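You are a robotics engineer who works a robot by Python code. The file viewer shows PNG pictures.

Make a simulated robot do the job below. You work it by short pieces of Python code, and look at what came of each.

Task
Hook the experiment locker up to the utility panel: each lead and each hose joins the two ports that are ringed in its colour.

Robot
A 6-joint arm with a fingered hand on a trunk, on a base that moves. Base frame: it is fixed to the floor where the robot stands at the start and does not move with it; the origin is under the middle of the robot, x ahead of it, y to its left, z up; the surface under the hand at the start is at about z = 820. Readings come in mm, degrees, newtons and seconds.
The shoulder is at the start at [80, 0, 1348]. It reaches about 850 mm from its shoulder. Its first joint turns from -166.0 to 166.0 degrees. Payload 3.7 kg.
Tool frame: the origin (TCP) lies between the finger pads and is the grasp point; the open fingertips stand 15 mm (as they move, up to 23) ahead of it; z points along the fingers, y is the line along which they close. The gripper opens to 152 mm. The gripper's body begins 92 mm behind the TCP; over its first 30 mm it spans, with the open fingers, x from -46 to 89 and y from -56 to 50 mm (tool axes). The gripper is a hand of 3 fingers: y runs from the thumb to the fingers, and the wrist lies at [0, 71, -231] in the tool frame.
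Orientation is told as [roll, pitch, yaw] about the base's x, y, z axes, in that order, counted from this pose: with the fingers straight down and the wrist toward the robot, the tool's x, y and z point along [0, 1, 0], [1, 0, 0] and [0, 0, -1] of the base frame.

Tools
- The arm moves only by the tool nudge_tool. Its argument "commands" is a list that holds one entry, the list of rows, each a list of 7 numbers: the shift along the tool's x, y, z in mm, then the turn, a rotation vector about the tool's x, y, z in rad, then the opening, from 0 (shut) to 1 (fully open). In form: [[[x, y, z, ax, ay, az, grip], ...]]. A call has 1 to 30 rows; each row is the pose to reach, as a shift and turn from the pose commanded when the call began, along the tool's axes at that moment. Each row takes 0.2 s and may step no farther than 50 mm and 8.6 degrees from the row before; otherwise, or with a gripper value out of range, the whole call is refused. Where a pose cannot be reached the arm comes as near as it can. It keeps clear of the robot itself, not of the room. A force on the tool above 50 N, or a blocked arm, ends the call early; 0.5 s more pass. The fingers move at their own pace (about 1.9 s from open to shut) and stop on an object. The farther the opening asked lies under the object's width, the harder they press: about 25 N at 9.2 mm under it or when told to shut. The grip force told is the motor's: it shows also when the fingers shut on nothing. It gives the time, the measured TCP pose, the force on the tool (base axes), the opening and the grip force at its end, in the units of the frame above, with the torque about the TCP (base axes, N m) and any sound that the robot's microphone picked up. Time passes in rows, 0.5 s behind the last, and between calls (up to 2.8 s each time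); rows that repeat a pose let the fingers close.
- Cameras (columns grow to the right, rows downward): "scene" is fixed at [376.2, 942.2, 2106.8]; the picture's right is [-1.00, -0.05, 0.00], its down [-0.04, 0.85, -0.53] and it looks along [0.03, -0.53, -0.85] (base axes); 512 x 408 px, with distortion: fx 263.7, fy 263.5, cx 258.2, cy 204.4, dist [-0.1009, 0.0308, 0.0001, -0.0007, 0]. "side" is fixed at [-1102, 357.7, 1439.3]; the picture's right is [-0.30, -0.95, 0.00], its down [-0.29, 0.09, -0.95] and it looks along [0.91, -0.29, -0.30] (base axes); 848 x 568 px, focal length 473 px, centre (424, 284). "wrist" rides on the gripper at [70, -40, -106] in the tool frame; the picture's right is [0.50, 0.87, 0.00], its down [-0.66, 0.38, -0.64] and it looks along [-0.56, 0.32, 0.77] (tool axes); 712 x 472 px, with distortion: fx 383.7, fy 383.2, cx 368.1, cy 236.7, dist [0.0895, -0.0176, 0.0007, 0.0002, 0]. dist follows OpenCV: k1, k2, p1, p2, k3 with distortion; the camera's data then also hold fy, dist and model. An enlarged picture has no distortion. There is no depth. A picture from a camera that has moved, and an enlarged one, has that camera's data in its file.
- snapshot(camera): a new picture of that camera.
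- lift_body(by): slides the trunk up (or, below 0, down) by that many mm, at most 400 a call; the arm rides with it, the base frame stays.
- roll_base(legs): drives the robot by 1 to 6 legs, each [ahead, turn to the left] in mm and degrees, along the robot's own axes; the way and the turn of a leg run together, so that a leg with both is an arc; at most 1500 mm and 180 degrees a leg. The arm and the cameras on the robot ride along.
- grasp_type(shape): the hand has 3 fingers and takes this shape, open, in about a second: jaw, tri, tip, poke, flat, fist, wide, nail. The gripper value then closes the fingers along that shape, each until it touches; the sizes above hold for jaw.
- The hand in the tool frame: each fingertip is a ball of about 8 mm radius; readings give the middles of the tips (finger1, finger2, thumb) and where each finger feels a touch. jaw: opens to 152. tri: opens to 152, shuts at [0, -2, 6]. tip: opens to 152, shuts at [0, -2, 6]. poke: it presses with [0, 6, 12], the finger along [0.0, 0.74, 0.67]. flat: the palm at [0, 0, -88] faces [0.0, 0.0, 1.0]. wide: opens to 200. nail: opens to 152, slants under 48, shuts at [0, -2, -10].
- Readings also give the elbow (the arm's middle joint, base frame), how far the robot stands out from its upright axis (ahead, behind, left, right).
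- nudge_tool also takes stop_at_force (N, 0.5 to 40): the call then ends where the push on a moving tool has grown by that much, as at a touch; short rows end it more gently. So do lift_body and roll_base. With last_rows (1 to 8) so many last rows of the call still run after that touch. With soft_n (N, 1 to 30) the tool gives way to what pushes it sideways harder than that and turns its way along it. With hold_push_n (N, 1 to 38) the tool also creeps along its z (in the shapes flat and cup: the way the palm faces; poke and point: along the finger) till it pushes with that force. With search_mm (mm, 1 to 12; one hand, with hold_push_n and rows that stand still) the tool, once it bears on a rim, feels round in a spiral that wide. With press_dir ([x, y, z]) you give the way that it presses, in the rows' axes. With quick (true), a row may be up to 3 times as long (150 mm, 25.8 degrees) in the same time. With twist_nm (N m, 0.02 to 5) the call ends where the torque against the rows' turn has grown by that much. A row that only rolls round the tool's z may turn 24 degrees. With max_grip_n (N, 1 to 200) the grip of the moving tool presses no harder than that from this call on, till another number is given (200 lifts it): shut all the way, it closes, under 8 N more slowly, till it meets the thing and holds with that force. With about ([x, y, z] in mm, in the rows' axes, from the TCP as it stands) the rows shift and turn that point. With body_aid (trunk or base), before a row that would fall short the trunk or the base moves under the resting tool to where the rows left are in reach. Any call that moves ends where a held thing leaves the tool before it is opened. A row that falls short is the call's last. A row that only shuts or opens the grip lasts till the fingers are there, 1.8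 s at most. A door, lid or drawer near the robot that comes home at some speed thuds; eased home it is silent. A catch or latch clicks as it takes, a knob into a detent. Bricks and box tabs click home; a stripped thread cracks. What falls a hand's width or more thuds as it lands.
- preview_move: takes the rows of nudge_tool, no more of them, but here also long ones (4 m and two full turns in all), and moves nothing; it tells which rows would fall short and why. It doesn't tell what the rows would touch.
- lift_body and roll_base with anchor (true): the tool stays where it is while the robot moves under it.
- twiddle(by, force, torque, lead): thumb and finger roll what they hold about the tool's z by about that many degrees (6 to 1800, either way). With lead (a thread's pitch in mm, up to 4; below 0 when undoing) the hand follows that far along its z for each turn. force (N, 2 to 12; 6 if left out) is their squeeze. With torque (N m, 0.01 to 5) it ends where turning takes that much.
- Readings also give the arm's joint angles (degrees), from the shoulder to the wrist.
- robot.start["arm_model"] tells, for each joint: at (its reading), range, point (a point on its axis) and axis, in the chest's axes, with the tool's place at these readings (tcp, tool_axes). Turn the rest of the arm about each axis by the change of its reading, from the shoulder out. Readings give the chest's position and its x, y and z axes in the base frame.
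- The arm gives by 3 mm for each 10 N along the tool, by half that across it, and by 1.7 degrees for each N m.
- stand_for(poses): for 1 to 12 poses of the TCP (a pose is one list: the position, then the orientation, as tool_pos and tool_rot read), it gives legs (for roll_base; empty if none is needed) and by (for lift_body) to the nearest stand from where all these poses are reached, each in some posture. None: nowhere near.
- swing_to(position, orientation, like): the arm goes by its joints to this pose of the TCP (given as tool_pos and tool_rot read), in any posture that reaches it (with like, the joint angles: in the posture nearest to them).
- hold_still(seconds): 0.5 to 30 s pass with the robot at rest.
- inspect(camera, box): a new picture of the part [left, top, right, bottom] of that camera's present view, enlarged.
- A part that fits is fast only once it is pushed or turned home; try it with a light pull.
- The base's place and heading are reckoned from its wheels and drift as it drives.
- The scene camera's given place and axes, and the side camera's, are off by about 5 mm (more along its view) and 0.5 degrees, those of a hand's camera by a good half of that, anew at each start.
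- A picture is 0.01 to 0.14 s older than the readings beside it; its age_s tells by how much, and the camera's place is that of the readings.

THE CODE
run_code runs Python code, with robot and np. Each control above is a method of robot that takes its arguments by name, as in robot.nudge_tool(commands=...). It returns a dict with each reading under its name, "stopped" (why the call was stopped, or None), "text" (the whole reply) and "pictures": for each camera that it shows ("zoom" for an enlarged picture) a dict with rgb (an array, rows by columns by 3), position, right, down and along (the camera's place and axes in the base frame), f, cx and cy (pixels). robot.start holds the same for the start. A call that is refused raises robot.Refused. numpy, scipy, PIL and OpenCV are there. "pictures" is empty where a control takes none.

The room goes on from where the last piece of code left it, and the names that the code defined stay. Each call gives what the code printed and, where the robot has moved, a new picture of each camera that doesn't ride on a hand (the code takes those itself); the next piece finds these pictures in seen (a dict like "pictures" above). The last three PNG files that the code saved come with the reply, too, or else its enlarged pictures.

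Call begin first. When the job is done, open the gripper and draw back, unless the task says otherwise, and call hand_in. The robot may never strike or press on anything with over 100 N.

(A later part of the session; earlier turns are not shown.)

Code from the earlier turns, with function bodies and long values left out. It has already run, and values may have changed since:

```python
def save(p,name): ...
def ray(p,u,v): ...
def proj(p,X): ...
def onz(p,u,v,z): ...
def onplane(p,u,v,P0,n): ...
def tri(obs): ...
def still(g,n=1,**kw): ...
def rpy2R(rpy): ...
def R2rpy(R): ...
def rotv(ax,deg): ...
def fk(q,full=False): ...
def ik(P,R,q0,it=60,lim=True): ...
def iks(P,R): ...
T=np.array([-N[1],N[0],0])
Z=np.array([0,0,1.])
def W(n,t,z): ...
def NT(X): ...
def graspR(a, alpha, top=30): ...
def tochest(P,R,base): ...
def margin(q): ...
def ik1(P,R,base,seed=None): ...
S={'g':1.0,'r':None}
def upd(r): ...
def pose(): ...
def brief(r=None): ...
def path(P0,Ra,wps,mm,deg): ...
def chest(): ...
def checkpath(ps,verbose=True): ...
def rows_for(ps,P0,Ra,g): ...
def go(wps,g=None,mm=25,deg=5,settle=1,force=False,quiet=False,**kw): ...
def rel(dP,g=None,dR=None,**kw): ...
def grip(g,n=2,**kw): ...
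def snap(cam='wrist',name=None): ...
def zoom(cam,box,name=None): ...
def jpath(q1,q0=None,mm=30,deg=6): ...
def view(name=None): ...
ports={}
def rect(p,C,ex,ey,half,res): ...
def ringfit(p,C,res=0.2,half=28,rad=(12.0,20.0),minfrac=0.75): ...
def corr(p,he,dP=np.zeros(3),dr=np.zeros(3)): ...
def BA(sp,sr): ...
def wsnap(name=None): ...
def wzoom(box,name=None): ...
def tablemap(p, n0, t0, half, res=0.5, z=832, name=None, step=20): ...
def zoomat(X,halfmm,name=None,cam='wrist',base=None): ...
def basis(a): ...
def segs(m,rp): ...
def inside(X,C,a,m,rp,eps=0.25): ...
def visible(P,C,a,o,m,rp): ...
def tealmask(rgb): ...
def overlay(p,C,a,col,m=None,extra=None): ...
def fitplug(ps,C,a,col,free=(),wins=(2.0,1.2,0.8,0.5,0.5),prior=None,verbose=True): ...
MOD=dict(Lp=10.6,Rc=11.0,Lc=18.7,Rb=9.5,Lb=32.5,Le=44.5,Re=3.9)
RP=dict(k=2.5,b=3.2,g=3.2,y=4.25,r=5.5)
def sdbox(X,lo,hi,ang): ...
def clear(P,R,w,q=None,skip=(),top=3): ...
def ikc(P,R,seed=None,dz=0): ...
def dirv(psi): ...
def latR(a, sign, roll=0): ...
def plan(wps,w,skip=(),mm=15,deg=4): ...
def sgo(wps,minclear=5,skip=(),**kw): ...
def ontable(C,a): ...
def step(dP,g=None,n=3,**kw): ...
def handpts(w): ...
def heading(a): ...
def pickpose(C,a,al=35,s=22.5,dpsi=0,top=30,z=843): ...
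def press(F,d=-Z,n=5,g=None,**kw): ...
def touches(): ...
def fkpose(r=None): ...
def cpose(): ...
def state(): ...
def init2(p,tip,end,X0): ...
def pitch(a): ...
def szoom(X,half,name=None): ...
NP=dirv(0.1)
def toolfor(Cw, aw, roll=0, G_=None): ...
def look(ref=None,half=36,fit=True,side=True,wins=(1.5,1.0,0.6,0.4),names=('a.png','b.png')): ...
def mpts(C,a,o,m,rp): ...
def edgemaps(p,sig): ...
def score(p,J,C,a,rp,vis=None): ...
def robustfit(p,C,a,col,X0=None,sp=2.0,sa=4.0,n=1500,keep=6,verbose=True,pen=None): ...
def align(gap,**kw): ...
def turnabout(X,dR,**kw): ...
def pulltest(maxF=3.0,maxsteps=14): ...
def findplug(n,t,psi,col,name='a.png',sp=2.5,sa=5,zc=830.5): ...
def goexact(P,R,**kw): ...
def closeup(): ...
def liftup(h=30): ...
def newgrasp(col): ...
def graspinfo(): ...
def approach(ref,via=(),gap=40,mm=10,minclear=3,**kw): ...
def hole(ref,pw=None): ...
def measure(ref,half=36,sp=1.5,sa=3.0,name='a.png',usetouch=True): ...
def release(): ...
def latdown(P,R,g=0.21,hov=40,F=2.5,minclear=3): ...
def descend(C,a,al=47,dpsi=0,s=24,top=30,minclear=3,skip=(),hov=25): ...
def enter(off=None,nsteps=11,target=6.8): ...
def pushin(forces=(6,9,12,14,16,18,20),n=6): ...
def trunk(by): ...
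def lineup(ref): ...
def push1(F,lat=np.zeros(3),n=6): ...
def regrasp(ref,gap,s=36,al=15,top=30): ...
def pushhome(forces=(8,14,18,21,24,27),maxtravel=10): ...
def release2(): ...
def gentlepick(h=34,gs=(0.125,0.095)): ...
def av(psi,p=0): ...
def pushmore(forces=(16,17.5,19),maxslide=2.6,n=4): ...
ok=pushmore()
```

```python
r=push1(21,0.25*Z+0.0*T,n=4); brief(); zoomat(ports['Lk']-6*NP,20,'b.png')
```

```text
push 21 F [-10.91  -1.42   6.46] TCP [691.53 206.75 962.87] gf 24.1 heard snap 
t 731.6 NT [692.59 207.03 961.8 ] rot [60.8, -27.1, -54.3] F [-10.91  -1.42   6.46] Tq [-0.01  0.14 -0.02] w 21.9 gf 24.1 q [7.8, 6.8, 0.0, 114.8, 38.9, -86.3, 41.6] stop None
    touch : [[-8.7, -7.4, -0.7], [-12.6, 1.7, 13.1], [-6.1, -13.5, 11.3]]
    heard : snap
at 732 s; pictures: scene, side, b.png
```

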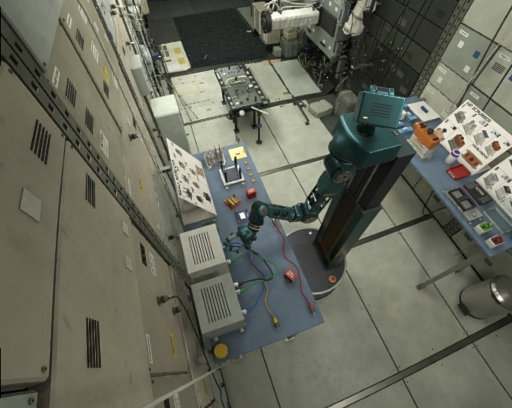

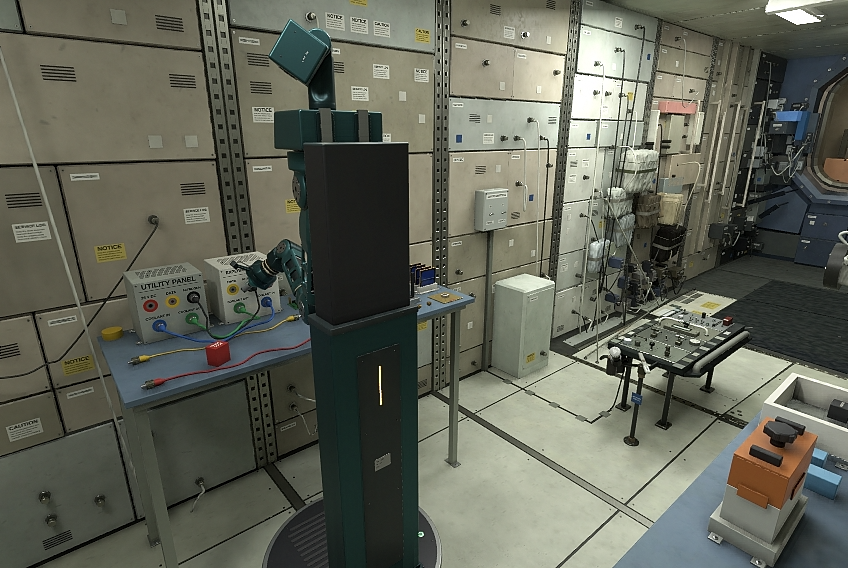

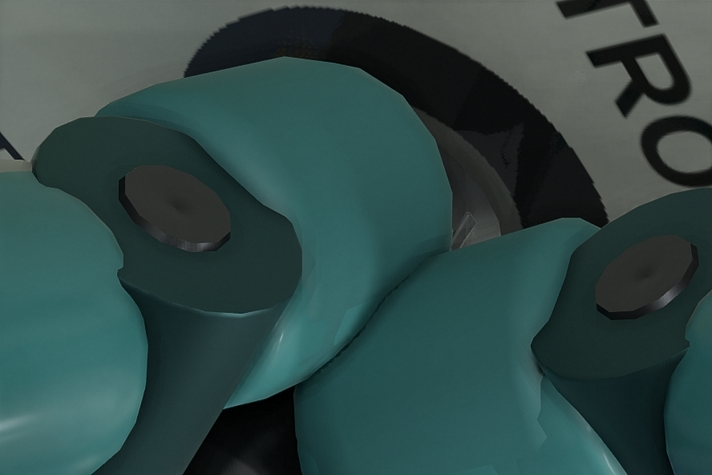

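```python
for d,g in ((-3*NP+2*Z,None),(-3*NP+2*Z,None),(-4*NP+2*Z,None),(-4*NP+1*Z,0.12),(-4*NP+1*Z,0.17),(-4*NP+1*Z,0.23)):
    r=step(d,g=g,n=3); brief()
    if r['mean force']@NP>5: print('pull too high'); break
zoomat(ports['Lk']-16*NP,36,'a.png'); zoomat(ports['Lk']-20*NP,45,'c.png',cam='scene')
```

```text
t 732.7 NT [692.44 207.2  962.  ] rot [60.8, -27.1, -54.1] F [-7.66 -1.74  5.85] Tq [-0.03  0.08 -0.01] w 20.5 gf 19.8 q [7.8, 6.8, 0.0, 115.1, 39.0, -86.5, 41.6] stop None
    touch : [None, [-12.4, 2.1, 12.6], [-5.0, -13.5, 11.3]]
t 733.5 NT [692.34 207.23 962.1 ] rot [60.9, -27.1, -54.2] F [-1.34 -0.78  2.93] Tq [-0.03  0.01 -0.03] w 20.6 gf 19.8 q [7.8, 6.5, 0.0, 115.5, 39.0, -86.6, 41.7] stop None
    touch : [None, [-12.8, 1.9, 13.5], [-3.9, -14.2, 10.6]]
t 734.6 NT [688.11 206.36 963.3 ] rot [60.8, -27.2, -54.1] F [ 0.06 -1.04  2.8 ] Tq [-0.03 -0.02  0.  ] w 14.6 gf 10.3 q [8.0, 6.0, 0.0, 116.5, 39.1, -87.1, 41.9] stop None
    touch : [None, [-8.8, 0.2, 12.4], [-6.5, -12.1, 7.5]]
t 735.6 NT [683.51 208.32 962.3 ] rot [60.6, -27.1, -53.9] F [ 0.02 -0.24  1.44] Tq [0.03 0.01 0.02] w 18.5 gf 0.0 q [8.1, 5.4, 0.0, 117.3, 39.1, -87.4, 42.0] stop None
    touch : [None, None, [-6.9, -13.5, 8.0]]
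t 736.3 NT [680.07 207.02 963.5 ] rot [60.6, -27.2, -54.0] F [-0.32 -0.38  0.17] Tq [-0.04  0.01 -0.01] w 25.0 gf 0.0 q [8.2, 4.9, 0.0, 118.1, 39.2, -87.7, 42.1] stop None
t 737.0 NT [676.64 207.32 964.6 ] rot [60.6, -27.2, -54.0] F [-0.03 -0.02 -0.02] Tq [ 0.01  0.02 -0.03] w 33.2 gf 0.1 q [8.3, 4.3, 0.0, 119.2, 39.2, -88.2, 42.4] stop None
at 737 s; pictures: scene, side, a.png, c.png
```

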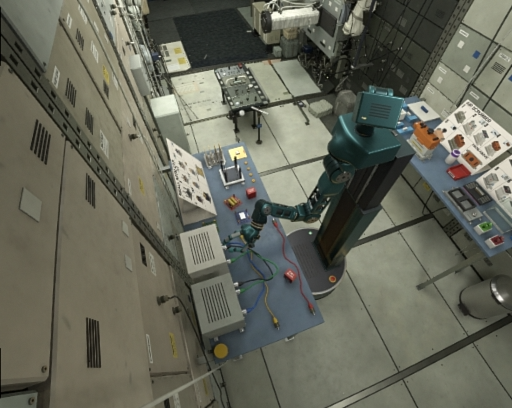

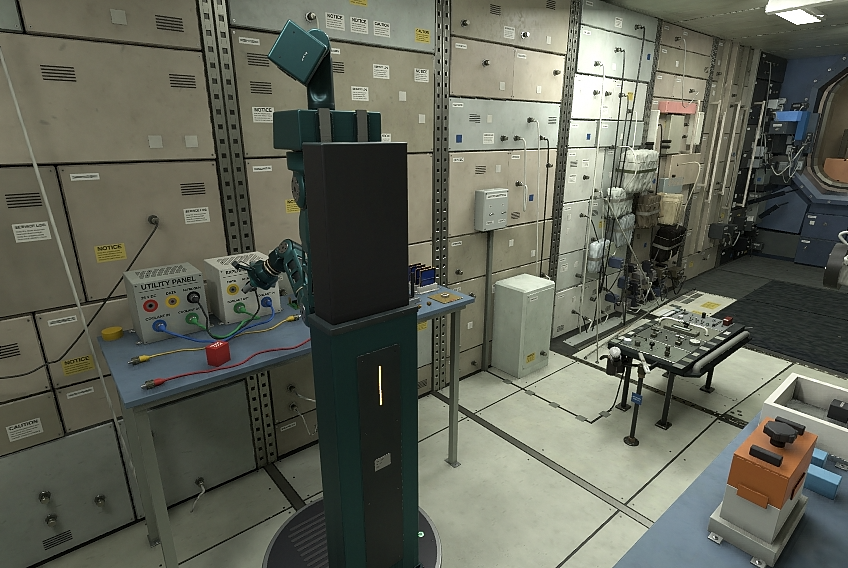

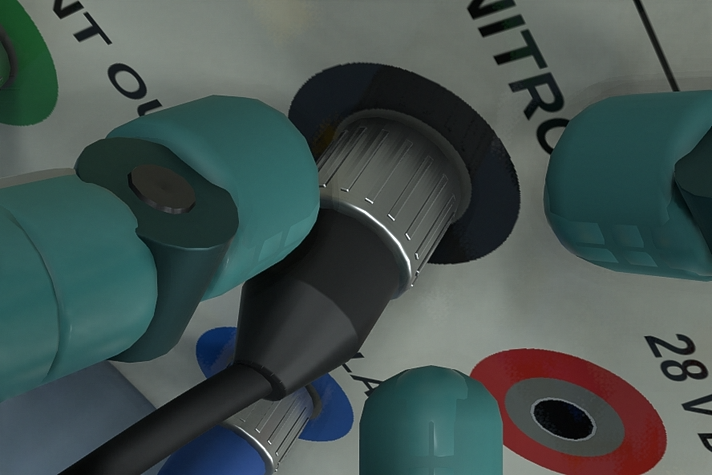

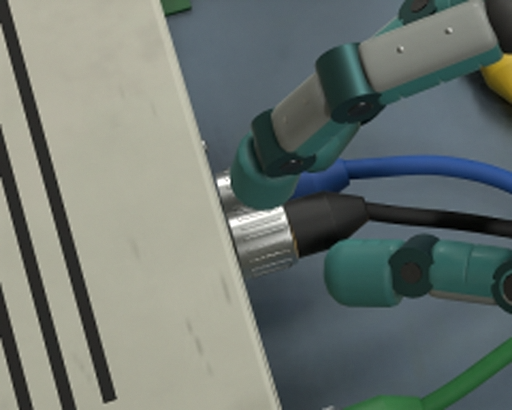

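```python
regrasp('Lk',0.3,s=27); grip(0.15,3); grip(0.1,3); state()
pulltest(maxF=2.5,maxsteps=6); zoomat(ports['Lk']-16*NP,36,'a.png')
release2(); zoomat(ports['Lk']-20*NP,45,'c.png',cam='scene')
```

```text
t 738.3 NT [667.8  207.88 963.9 ] rot [60.6, -27.2, -54.0] F [-0.07 -0.13  0.  ] Tq [-0.03 -0.01  0.04] w 33.8 gf 0.0 q [8.7, 3.2, 0.0, 120.5, 39.4, -88.5, 42.3] stop None
   tips [[22.3, 12.9, 5.5], [-21.4, 12.5, 7.8], [0.1, -26.9, 6.0]]
path: rows 5 margin 26.0 err 0.0 end q [  9.  -1.   0. 116.  44. -73.  29.]
  clearance [(10.9, 'L', 'f12', 4), (107.4, 'table', 'f21', 4), (111.1, 'U', 'th1', 4)]
t 740.2 NT [678.9  206.52 957.9 ] rot [73.0, -28.9, -59.4] F [-0.07 -0.12 -0.05] Tq [0.   0.01 0.01] w 33.8 gf 0.1 q [9.5, -1.6, 0.0, 115.2, 44.5, -72.8, 28.1] stop None
   ring off [-1.66  0.84  1.91] 0.6555555555555556
t 741.8 NT [675.39 207.18 943.9 ] rot [73.0, -28.9, -59.4] F [-0.79 -0.19  0.14] Tq [-0.01  0.   -0.01] w 33.8 gf 0.0 q [9.5, -2.5, 0.0, 113.2, 45.1, -70.7, 26.0] stop None
   cam-pose [675.86 207.88 944.5 ] tips [[22.3, 12.9, 5.5], [-21.4, 12.5, 7.8], [0.1, -26.9, 6.0]] touch(world) []
t 742.8 NT [675.43 207.27 944.2 ] rot [73.0, -28.9, -59.4] F [0.1  0.07 0.27] Tq [ 0.01 -0.03  0.  ] w 21.3 gf 0.1 q [9.5, -2.5, 0.0, 113.2, 45.1, -70.7, 26.0] stop None
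   tips [[16.9, 10.0, 5.5], [-16.8, 10.1, 7.1], [0.3, -19.4, 5.5]]
t 743.8 NT [676.06 207.77 943.9 ] rot [73.0, -28.9, -59.4] F [ 0.72  0.17 -0.32] Tq [ 0.   -0.02  0.02] w 20.5 gf 11.4 q [9.5, -2.4, 0.0, 113.1, 45.1, -70.7, 26.0] stop None
    touch : [[7.2, 4.9, 6.3], [-11.0, 5.3, 4.4], [-0.6, -12.6, 5.1]]
   tips [[12.9, 7.2, 4.3], [-15.0, 9.0, 5.5], [0.0, -17.0, 5.7]]
   cam-pose [676.16 208.63 944.2 ] tips [[12.9, 7.2, 4.3], [-15.0, 9.0, 5.5], [0.0, -17.0, 5.7]] touch(world) [[684.5, 208.0, 951.0], [678.7, 198.5, 936.4], [679.3, 219.2, 936.3]]
   pull: F [ 0.82  0.06 -0.05] n 676.2  
   pull: F [ 1.74 -0.44  0.64] n 676.1  
   pull: F [ 2.14 -0.83  0.75] n 676.2  
   pull: F [4.73 0.36 1.31] n 676.1  
t 751.0 NT [676.03 208.22 943.5 ] rot [73.0, -28.9, -59.4] F [ 0.6  -0.21  0.17] Tq [-0.01 -0.03 -0.03] w 37.1 gf 0.1 q [9.4, -2.7, 0.0, 113.4, 45.1, -70.7, 26.0] stop None
t 752.8 NT [672.59 207.99 965.1 ] rot [73.0, -28.9, -59.4] F [-0.24  0.74  0.1 ] Tq [-0.01  0.    0.02] w 37.2 gf 0.1 q [9.5, -2.2, 0.0, 117.7, 44.0, -74.2, 29.5] stop None
t 754.3 NT [ 653.55  207.59 1005.5 ] rot [73.0, -28.9, -59.4] F [-0.3 -0.2  1.2] Tq [ 0.01  0.02 -0.01] w 37.2 gf 0.1 q [10.5, -2.6, 0.0, 127.6, 43.2, -81.7, 35.6] stop None
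at 754 s; pictures: scene, side, a.png, c.png
```

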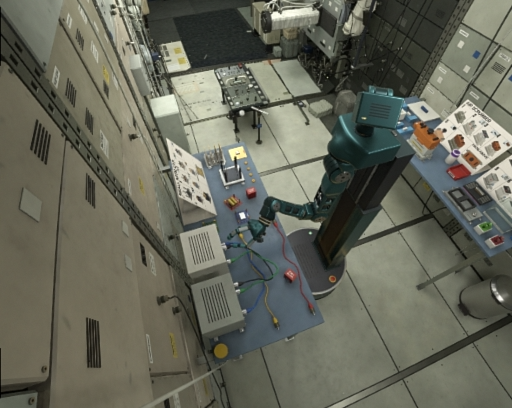

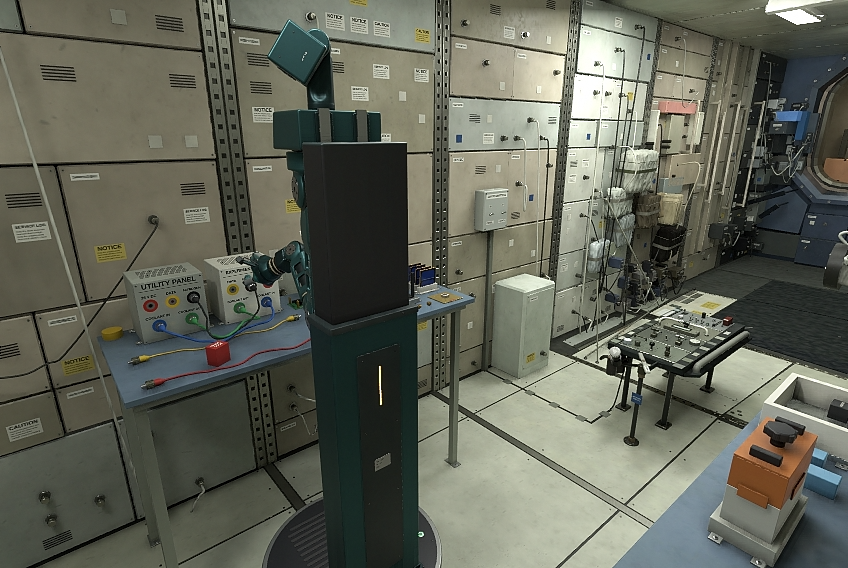

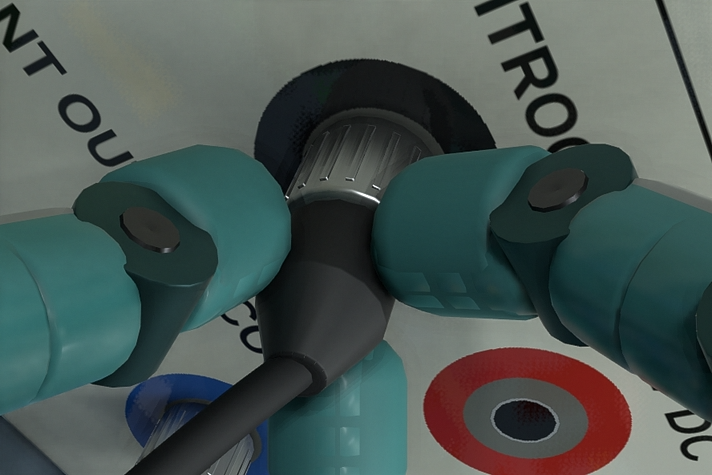

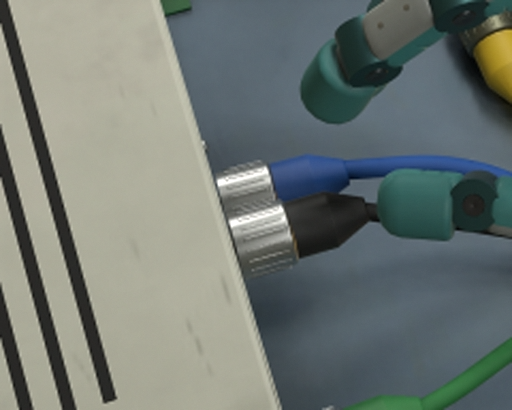

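```python
trunk(65)
sgo([(W(580,300,1030),graspR(dirv(0),45,30))],g=0.5,mm=20,deg=5,settle=2)
pw=wsnap('a.png'); zoomat(ports['Uy'],25,'c.png',cam='side')
sgo([(W(560,480,1000),graspR(dirv(50),48,30)),(W(575,560,905),graspR(dirv(88),48,30))],mm=20,deg=5,settle=2)
zoom('scene',[225,215,305,305],'b.png')
```

```text
t 755.8 NT [ 653.89  207.89 1005.1 ] rot [73.0, -28.9, -59.4] F [0.28 0.43 0.7 ] Tq [ 0.01  0.01 -0.01] w 37.2 gf 0.1 q [10.5, -6.4, 0.0, 116.8, 45.8, -71.2, 25.1] stop None
   chest [28.0, 224.6, 1383.7]
path: rows 9 margin 6.1 err 0.0 end q [ -10.    4.    0.  136.   32. -109.   74.]
  clearance [(46.0, 'L', 'f12', 0), (113.8, 'U', 'th2', 3), (159.9, 'table', 'f21', 0), (177.7, 'cube', 'th1', 8)]
t 757.8 NT [ 579.13  298.6  1031.2 ] rot [40.5, -20.6, -45.8] F [-0.1   0.64  0.03] Tq [0.   0.03 0.02] w 76.1 gf 0.0 q [-10.3, 3.8, 0.0, 135.5, 31.8, -109.0, 74.4] stop None
path: rows 23 margin 0.0 err 18.8 end q [ -29.   38.    0.   53.   33. -111.   -7.]
  clearance [(57.6, 'table', 'f22', 22), (68.6, 'U', 'f20', 22), (94.0, 'cube', 'th0', 21), (97.2, 'L', 'f12', 0)]
Traceback (most recent call last):
  File "code126", line 4, in <module>
    sgo([(W(560,480,1000),graspR(dirv(50),48,30)),(W(575,560,905),graspR(dirv(88),48,30))],mm=20,deg=5,settle=2)
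    ~~~^^^^^^^^^^^^^^^^^^^^^^^^^^^^^^^^^^^^^^^^^^^^^^^^^^^^^^^^^^^^^^^^^^^^^^^^^^^^^^^^^^^^^^^^^^^^^^^^^^^^^^^^^
  File "code23", line 11, in sgo
    if e>2 or out[0][0]<minclear: raise RuntimeError('plan rejected')
                                  ^^^^^^^^^^^^^^^^^^^^^^^^^^^^^^^^^^^
RuntimeError: plan rejected
at 758 s; pictures: scene, side, a.png, c.png
```

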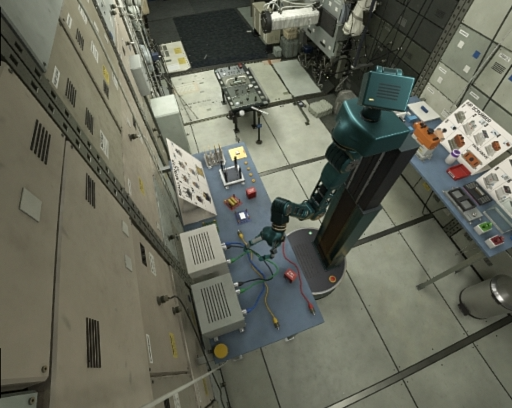

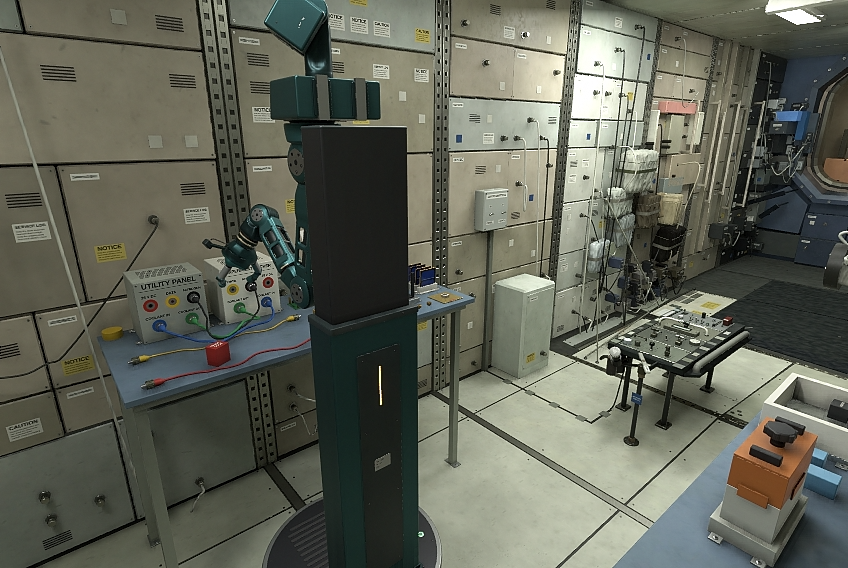

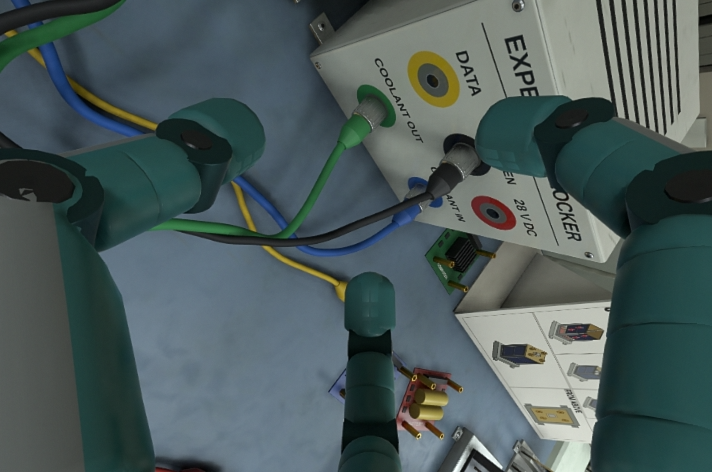

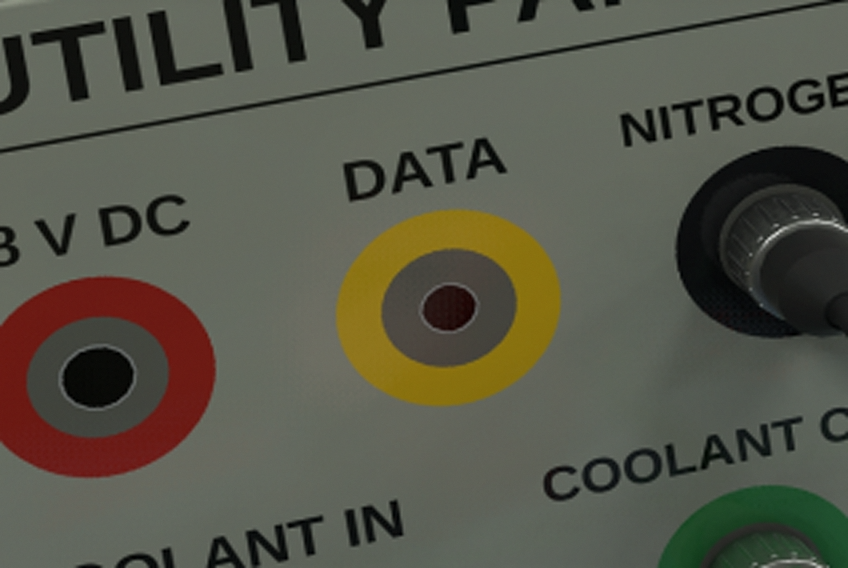

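```python
for dz in (0,15,-15):
    print(dz,ikc(W(581,585,843),graspR(dirv(92),47,30),dz=dz),ikc(W(581,585,870),graspR(dirv(92),47,30),dz=dz))
sgo([(W(565,420,1020),graspR(dirv(25),35,30)),(W(560,520,960),graspR(dirv(60),38,30)),(W(575,560,900),graspR(dirv(88),45,30))],mm=20,deg=5,settle=2)
zoom('scene',[225,215,325,340],'b.png'); pw=wsnap('a.png')
```

```text
0 (array([-30.61,  45.04,   0.  ,  26.84,  29.84, -95.31, -19.06]), np.float64(20.65750904914171)) (array([-30.63,  60.35,   0.  ,   2.  ,  30.6 , -82.18, -26.6 ]), np.float64(6.382814906457766))
15 (array([-30.63,  43.93,   0.  ,  26.74,  29.4 , -94.13, -19.61]), np.float64(28.55053956620869)) (array([-30.6 ,  45.95,   0.  ,  26.91,  30.2 , -96.26, -18.6 ]), np.float64(14.512956873611614))
-15 (array([-30.59,  46.18,   0.  ,  26.92,  30.29, -96.49, -18.48]), np.float64(13.002422166837636)) (array([-30.55,  50.81,   0.  ,  21.36,  31.02, -95.98, -18.96]), np.float64(0.029431782977933953))
path: rows 26 margin 4.2 err 0.0 end q [ -28.   37.    0.   52.   35. -109.   -9.]
  clearance [(51.7, 'table', 'f22', 25), (62.1, 'U', 'wrist', 25), (88.9, 'cube', 'th0', 23), (98.8, 'L', 'f12', 0)]
t 762.6 NT [573.89 560.32 900.2 ] rot [41.1, -20.8, 42.4] F [ 0.24  0.71 -0.75] Tq [ 0.   -0.02 -0.01] w 76.1 gf 0.1 q [-27.9, 37.5, 0.0, 50.1, 34.9, -107.7, -10.4] stop None
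at 763 s; pictures: scene, side, b.png, a.png
```

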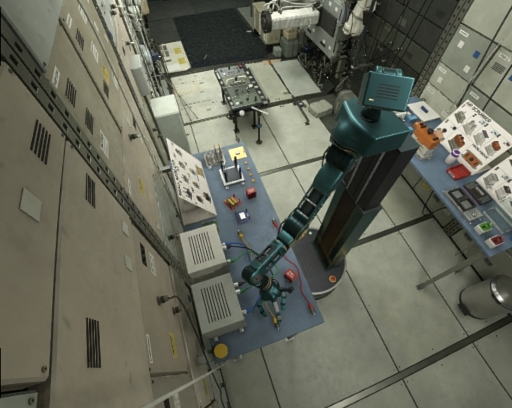

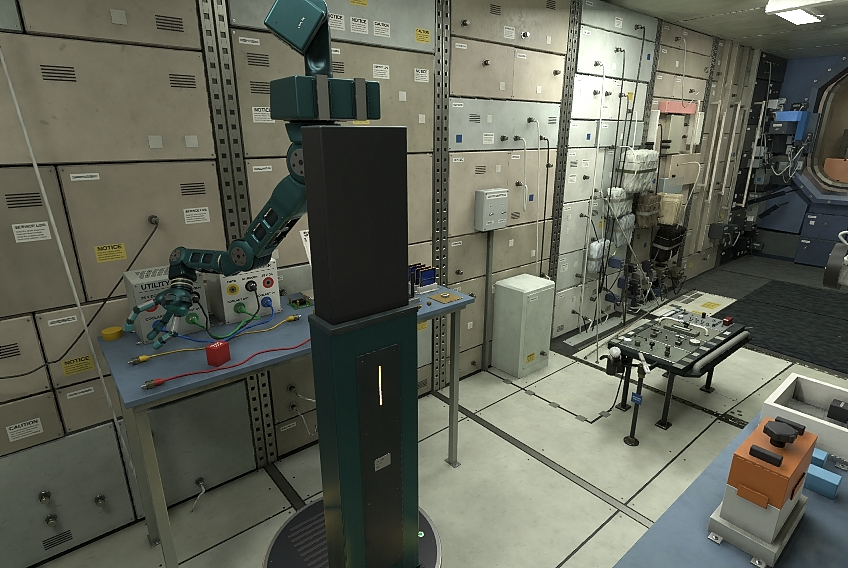

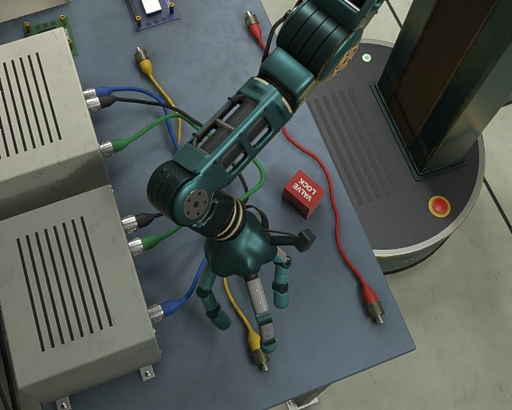

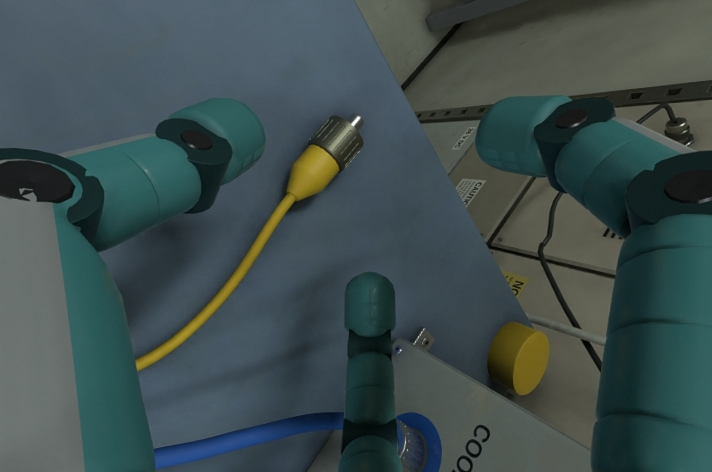

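```python
Cy,ay,_=findplug(581,609,92,'y')
for dpsi in (0,-5):
  P,R=pickpose(Cy,ay,al=47,s=24,dpsi=dpsi)
  for dz in (-30,-45,-60,-75,-90):
    print(dpsi,dz,ikc(P,R,dz=dz),ikc(P+35*Z,R,dz=dz))
```

```text
plug y [577.49 609.24 829.84] heading 92.1 pitch -0.1
0 -30 (array([-30.73,  51.58,   0.  ,  17.1 ,  30.78, -92.81, -20.67]), np.float64(3.1873726891997167)) (array([ -30.71,   45.14,    0.  ,   38.68,   32.24, -105.85,  -12.67]), np.float64(0.0025009356017039637))
0 -45 (array([-30.71,  48.14,   0.  ,  27.86,  31.33, -99.21, -16.88]), np.float64(0.0028982819292720096)) (array([ -30.71,   44.06,    0.  ,   44.18,   33.  , -109.58,  -10.16]), np.float64(0.0007987895243635025))
0 -60 (array([ -30.71,   45.65,    0.  ,   36.5 ,   32.  , -104.45,  -13.58]), np.float64(0.004585733194064034)) (array([ -30.71,   43.46,    0.  ,   48.66,   33.83, -112.82,   -7.87]), np.float64(0.0007162640337216896))
0 -75 (array([ -30.71,   44.36,    0.  ,   42.49,   32.74, -108.4 ,  -10.97]), np.float64(0.0010368756760874638)) (array([ -30.71,   43.19,    0.  ,   52.46,   34.73, -115.  ,   -5.69]), np.float64(4.040755364042326))
0 -90 (array([ -30.71,   43.62,    0.  ,   47.25,   33.55, -111.78,   -8.62]), np.float64(0.0006743142924884784)) (array([ -30.68,   43.16,    0.  ,   55.85,   35.72, -115.  ,   -3.54]), np.float64(19.122567802283953))
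-5 -30 (array([-30.84,  44.45,   0.  ,  32.13,  33.19, -97.03, -12.32]), np.float64(0.016523331709639915)) (array([ -30.84,   40.93,    0.  ,   47.09,   34.52, -106.55,   -5.81]), np.float64(0.0233482701964654))
-5 -45 (array([ -30.84,   42.4 ,    0.  ,   39.74,   33.69, -101.67,   -9.21]), np.float64(0.0013724133962144684)) (array([ -30.84,   40.36,    0.  ,   51.5 ,   35.24, -109.69,   -3.5 ]), np.float64(0.03411768759179384))
-5 -60 (array([ -30.84,   41.21,    0.  ,   45.45,   34.3 , -105.42,   -6.61]), np.float64(0.02743361393610018)) (array([ -30.84,   40.09,    0.  ,   55.28,   36.03, -112.55,   -1.31]), np.float64(0.000504016876571731))
-5 -75 (array([ -30.84,   40.51,    0.  ,   50.11,   34.99, -108.68,   -4.26]), np.float64(0.026880713509705684)) (array([ -30.84,   40.05,    0.  ,   58.61,   36.9 , -115.  ,    0.83]), np.float64(1.0584513177916883))
-5 -90 (array([ -30.84,   40.15,    0.  ,   54.07,   35.76, -111.62,   -2.04]), np.float64(0.000375692766473873)) (array([ -30.82,   40.2 ,    0.  ,   61.62,   37.85, -115.  ,    2.96]), np.float64(14.854221440833262))
at 763 s; pictures: a.png
```

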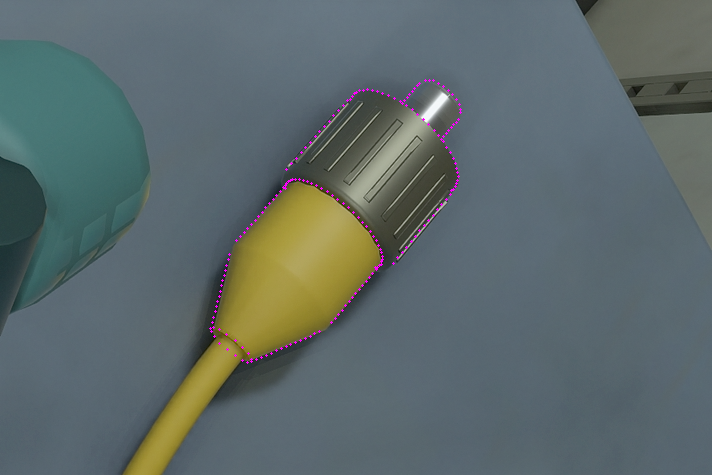

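```python
grip(0.2)
print(ikc(W(575,565,876),graspR(dirv(89),45,30),dz=-60))
sgo([(W(575,565,876),graspR(dirv(89),45,30))],mm=8,settle=1)
trunk(-60)
descend(Cy,ay); zoomat(Cy-20*ay,40,'b.png')
```

```text
t 764.2 NT [573.92 560.41 900.3 ] rot [41.1, -20.8, 42.3] F [-0.01  0.18  0.17] Tq [-0.01  0.    0.  ] w 29.8 gf 0.0 q [-27.9, 37.4, 0.0, 50.3, 34.9, -107.8, -10.2] stop None
   tips [[17.8, 10.0, 4.7], [-17.1, 10.0, 5.3], [0.0, -22.1, 5.8]]
(array([ -28.29,   37.42,    0.  ,   58.93,   36.67, -115.  ,   -5.11]), np.float64(0.32776099894729666))
path: rows 2 margin 9.3 err 0.0 end q [ -28.   40.    0.   41.   34. -102.  -15.]
  clearance [(34.5, 'table', 'f22', 1), (44.9, 'U', 'wrist', 1), (96.7, 'cube', 'th0', 1)]
t 765.4 NT [574.99 566.78 875.4 ] rot [40.8, -21.1, 43.0] F [-0.24  0.21 -0.8 ] Tq [-0.02 -0.02  0.03] w 31.0 gf 0.1 q [-28.5, 40.3, 0.0, 39.5, 33.5, -100.9, -15.0] stop None
t 767.0 NT [575.12 566.83 875.6 ] rot [40.7, -21.0, 43.0] F [-0.58 -0.63  0.3 ] Tq [-0.01 -0.02  0.01] w 31.0 gf 0.0 q [-28.5, 37.5, 0.0, 57.6, 36.1, -113.5, -5.8] stop None
   chest [27.0, 224.1, 1327.1]
path: rows 4 margin 2.9 err 0.0 end q [ -31.   46.    0.   35.   32. -104.  -14.]
  clearance [(23.6, 'U', 'wrist', 3), (104.5, 'cube', 'th0', 0), (107.2, 'L', 'arm', 0)]
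t 769.5 NT [578.25 585.52 847.3 ] rot [38.8, -19.9, 47.1] F [ 0.19 -0.13 -0.18] Tq [-0.03 -0.02  0.02] w 31.0 gf 0.0 q [-30.8, 46.7, 0.0, 34.1, 31.6, -103.4, -14.4] stop None
t 771.3 NT [577.   585.92 842.5 ] rot [38.9, -19.8, 47.2] F [-0.54 -0.27  2.18] Tq [-0.03  0.1  -0.01] w 30.5 gf 0.1 q [-30.8, 47.9, 0.0, 30.1, 31.4, -101.2, -15.9] stop None
    touch : [None, None, [-5.1, -24.5, 14.5]]
t 772.2 NT [577.49 586.04 842.8 ] rot [38.9, -19.8, 47.1] F [-0.81 -0.47  4.36] Tq [-0.02  0.07  0.02] w 30.4 gf 0.1 q [-30.7, 48.0, 0.0, 30.1, 31.4, -101.2, -15.9] stop None
    touch : [None, None, [-5.3, -24.8, 14.7]]
   cam-pose [578.55 585.29 841.89] tips [[20.0, 12.4, 6.9], [-20.0, 11.6, 5.9], [0.5, -22.3, 6.2]] touch(world) [None, None, [559.8, 582.1, 819.6]]
at 772 s; pictures: scene, side, b.png
```

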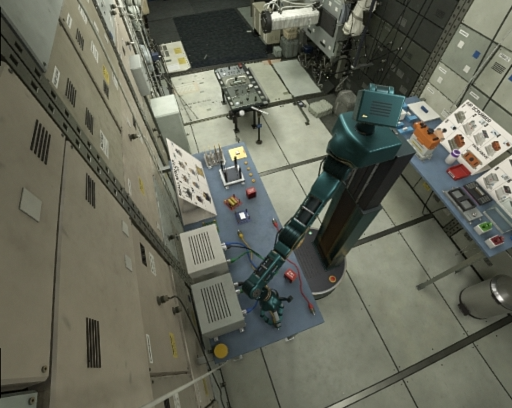

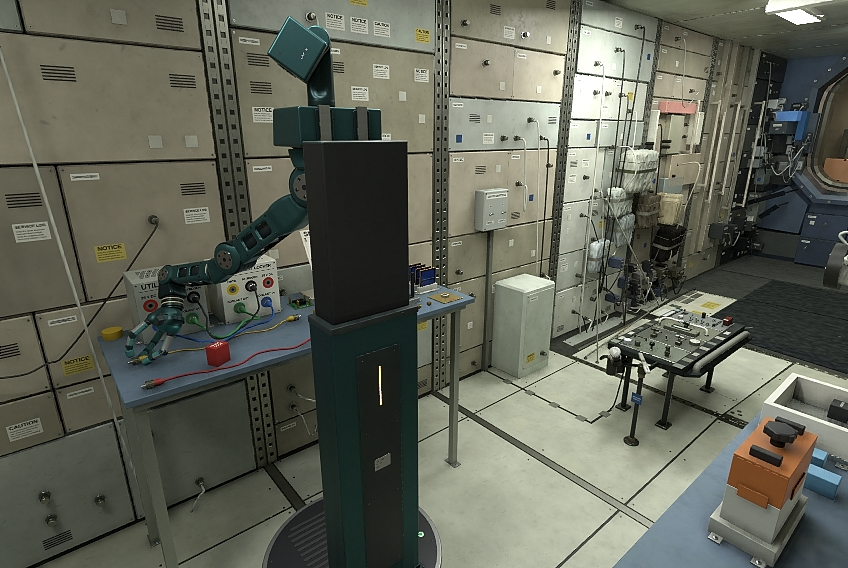

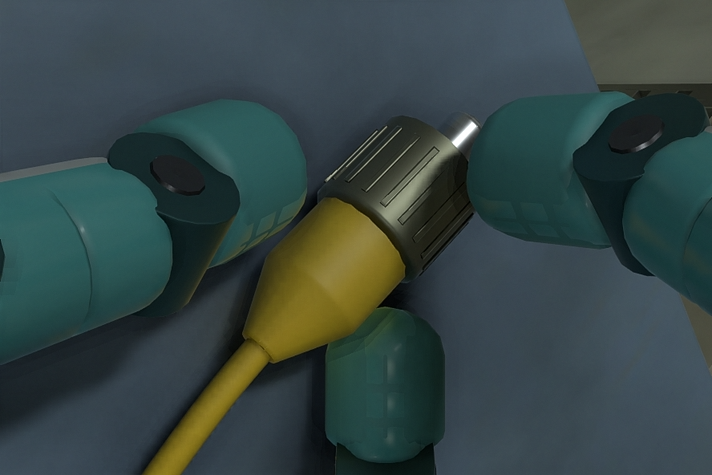

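```python
ok=gentlepick(h=30,gs=(0.112,)); grip(0.088,3); newgrasp('y'); graspinfo()
```

```text
t 773.1 NT [578.99 585.22 842.  ] rot [38.9, -19.9, 47.1] F [-0.29 -0.31  2.67] Tq [ 0.01  0.05 -0.05] w 28.3 gf 5.3 q [-30.8, 47.8, 0.0, 30.1, 31.3, -101.0, -15.9] stop None
    touch : [[10.4, 9.0, 11.7], [-14.8, 4.2, 4.5], [-4.5, -15.0, 5.7]]
   tips [[12.7, 7.4, 3.5], [-17.1, 10.0, 4.8], [-0.4, -20.0, 4.8]]
t 774.4 NT [578.89 585.26 841.6 ] rot [38.9, -19.9, 47.1] F [-0.18 -0.26  3.56] Tq [0.04 0.04 0.02] w 28.1 gf 2.8 q [-30.7, 48.2, 0.0, 29.1, 31.3, -100.5, -16.3] stop None
    touch : [None, [-14.5, 5.3, 4.7], [-4.0, -17.2, 9.8]]
   cam-pose [577.64 585.37 840.93] tips [[14.7, 9.1, 4.5], [-19.1, 9.9, 5.0], [-0.4, -20.0, 4.8]] touch(world) [None, [589.6, 581.8, 830.7], [564.8, 582.7, 825.5]]
t 775.3 NT [578.9 585.8 841.7] rot [39.1, -20.2, 47.1] F [-0.49 -0.23  4.65] Tq [ 0.07  0.02 -0.01] w 27.5 gf 8.9 q [-30.6, 48.1, 0.0, 29.3, 31.5, -100.4, -16.6] stop None
    touch : [[10.9, 5.9, 11.4], [-14.2, 3.8, 5.0], [-3.0, -14.5, 4.9]]
   tips [[14.0, 7.6, 2.6], [-17.3, 9.8, 4.9], [-0.4, -20.0, 4.8]]
   cam-pose [579.4  586.16 841.3 ] tips [[14.0, 7.6, 2.6], [-17.3, 9.8, 4.9], [-0.4, -20.0, 4.8]] touch(world) [[578.4, 603.0, 841.5], [590.0, 582.4, 830.6], [568.5, 581.9, 830.9]]
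t 777.2 NT [578.36 585.8  849.3 ] rot [39.1, -20.1, 47.2] F [ 0.17  0.06 -0.1 ] Tq [-0.03  0.01 -0.01] w 27.4 gf 4.3 q [-30.7, 46.5, 0.0, 34.6, 31.8, -103.6, -14.4] stop None
    touch : [None, [-14.4, 3.7, 5.0], [-3.5, -15.3, 6.4]]
   cam-pose [578.69 586.39 848.76] tips [[14.3, 8.0, 3.0], [-17.3, 9.8, 4.9], [0.0, -21.3, 6.6]] touch(world) [None, [589.3, 582.5, 837.9], [567.4, 582.5, 836.8]]
t 778.3 NT [580.08 585.53 849.7 ] rot [39.1, -20.1, 47.2] F [0.2  0.07 0.22] Tq [ 0.03 -0.    0.  ] w 23.6 gf 16.2 q [-30.7, 46.5, 0.0, 34.7, 31.9, -103.6, -14.5] stop None
    touch : [[-1.0, 1.3, 8.1], [-12.8, 2.8, 6.7], [-4.0, -14.2, 5.8]]
   tips [[3.6, 2.3, -1.3], [-14.5, 8.1, 4.0], [-0.4, -17.3, 5.5]]
t 780.4 NT [577.56 585.15 868.8 ] rot [39.1, -20.1, 47.2] F [-0.04  0.17 -0.5 ] Tq [-0.03  0.01 -0.03] w 22.9 gf 16.1 q [-30.7, 44.6, 0.0, 43.0, 32.8, -109.1, -10.8] stop None
    touch : [[-0.4, 0.1, 6.9], [-12.7, 3.0, 6.3], [-3.2, -14.3, 6.0]]
   cam-pose [578.95 587.04 869.86] tips [[2.4, 1.9, -1.2], [-15.6, 8.1, 4.4], [-0.1, -17.2, 5.0]] touch(world) [[579.1, 591.6, 864.6], [588.0, 584.8, 858.8], [568.3, 583.5, 858.7]]
t 781.6 NT [577.47 585.73 871.9 ] rot [39.1, -20.1, 47.2] F [-0.22 -0.22 -0.32] Tq [-0.02 -0.    0.04] w 15.2 gf 23.3 q [-30.7, 44.5, 0.0, 44.0, 33.0, -109.8, -10.3] stop stopped in row 3: the held thing left the tool; the commanded pose is now the measured one
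    stopped in row 3 : the held thing left the tool; the commanded pose is now the measured one
   tips [[4.0, 2.5, 0.1], [-8.7, 4.0, 1.7], [-0.1, -8.8, 2.2]]
   in hand [-104.06   35.09  269.49] [0.24 0.3  0.92] changed [-110.56   31.29  243.49] 16.1 deg heading 83.5 pitch -25.1
   in hand [-96.21  34.73 263.77] [0.49 0.28 0.82] changed [ 7.85 -0.36 -5.73] 15.4 deg heading 92.4 pitch -12.2
Traceback (most recent call last):
  File "code130", line 1, in <module>
    ok=gentlepick(h=30,gs=(0.112,)); grip(0.088,3); newgrasp('y'); graspinfo()
                                                                   ~~~~~~~~~^^
  File "code60", line 8, in graspinfo
    print('   alpha %.1f'%np.degrees(np.arccos(a[2])),'contacts (s,up,side)',[None if t is None else (np.array([-a,u,s])@(np.array(t)-G['C'])).round(1).tolist() for t in tc],'TCP',(np.array([-a,u,s])@(-G['C'])).round(1))
                                                                                                                                                                          ^^
TypeError: 'NoneType' object is not iterable
at 782 s; pictures: scene, side, a.png
```

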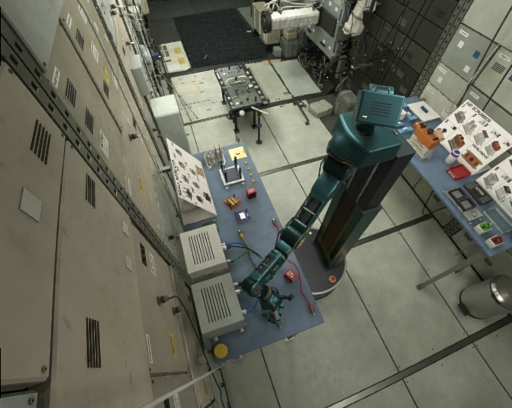

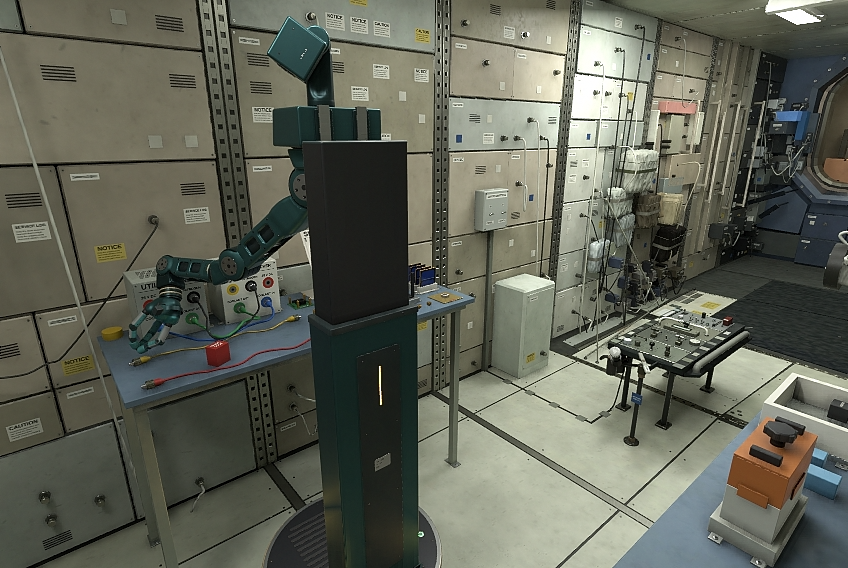

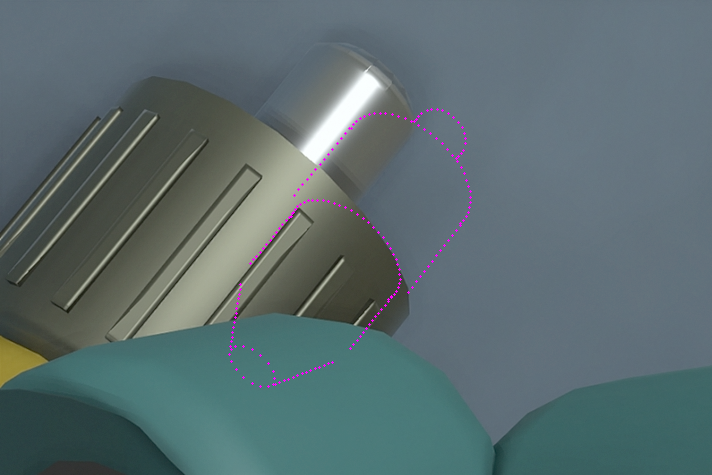

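```python
grip(0.45,3); rel([0,0,3]-8*T,settle=2)
pw=wsnap(); tablemap(pw,580,600,(70,60),0.25,z=830,name='b.png')
Cy,ay,_=findplug(577,614,92,'y'); print(MOD,RP)
```

```text
t 783.0 NT [577.6  585.78 871.8 ] rot [39.1, -20.1, 47.2] F [ 0.02 -0.03  0.24] Tq [-0.01  0.02  0.  ] w 67.7 gf 0.1 q [-30.7, 44.5, 0.0, 44.0, 33.0, -109.8, -10.3] stop None
   tips [[35.8, 20.7, 6.3], [-35.4, 20.6, 6.3], [0.2, -41.9, 6.3]]
t 783.8 NT [578.46 578.31 876.4 ] rot [39.1, -20.1, 47.2] F [-0.4   0.34  0.34] Tq [-0.04 -0.    0.  ] w 67.7 gf 0.1 q [-30.0, 43.2, 0.0, 47.2, 33.1, -111.8, -9.9] stop None
plug y [568.   609.14 830.41] heading 98.9 pitch 0.3
{'Lp': 10.6, 'Rc': 11.0, 'Lc': 18.7, 'Rb': 9.5, 'Lb': 32.5, 'Le': 44.5, 'Re': 3.9} {'k': 2.5, 'b': 3.2, 'g': 3.2, 'y': 4.25, 'r': 5.5}
at 784 s; pictures: scene, side, b.png, a.png
```

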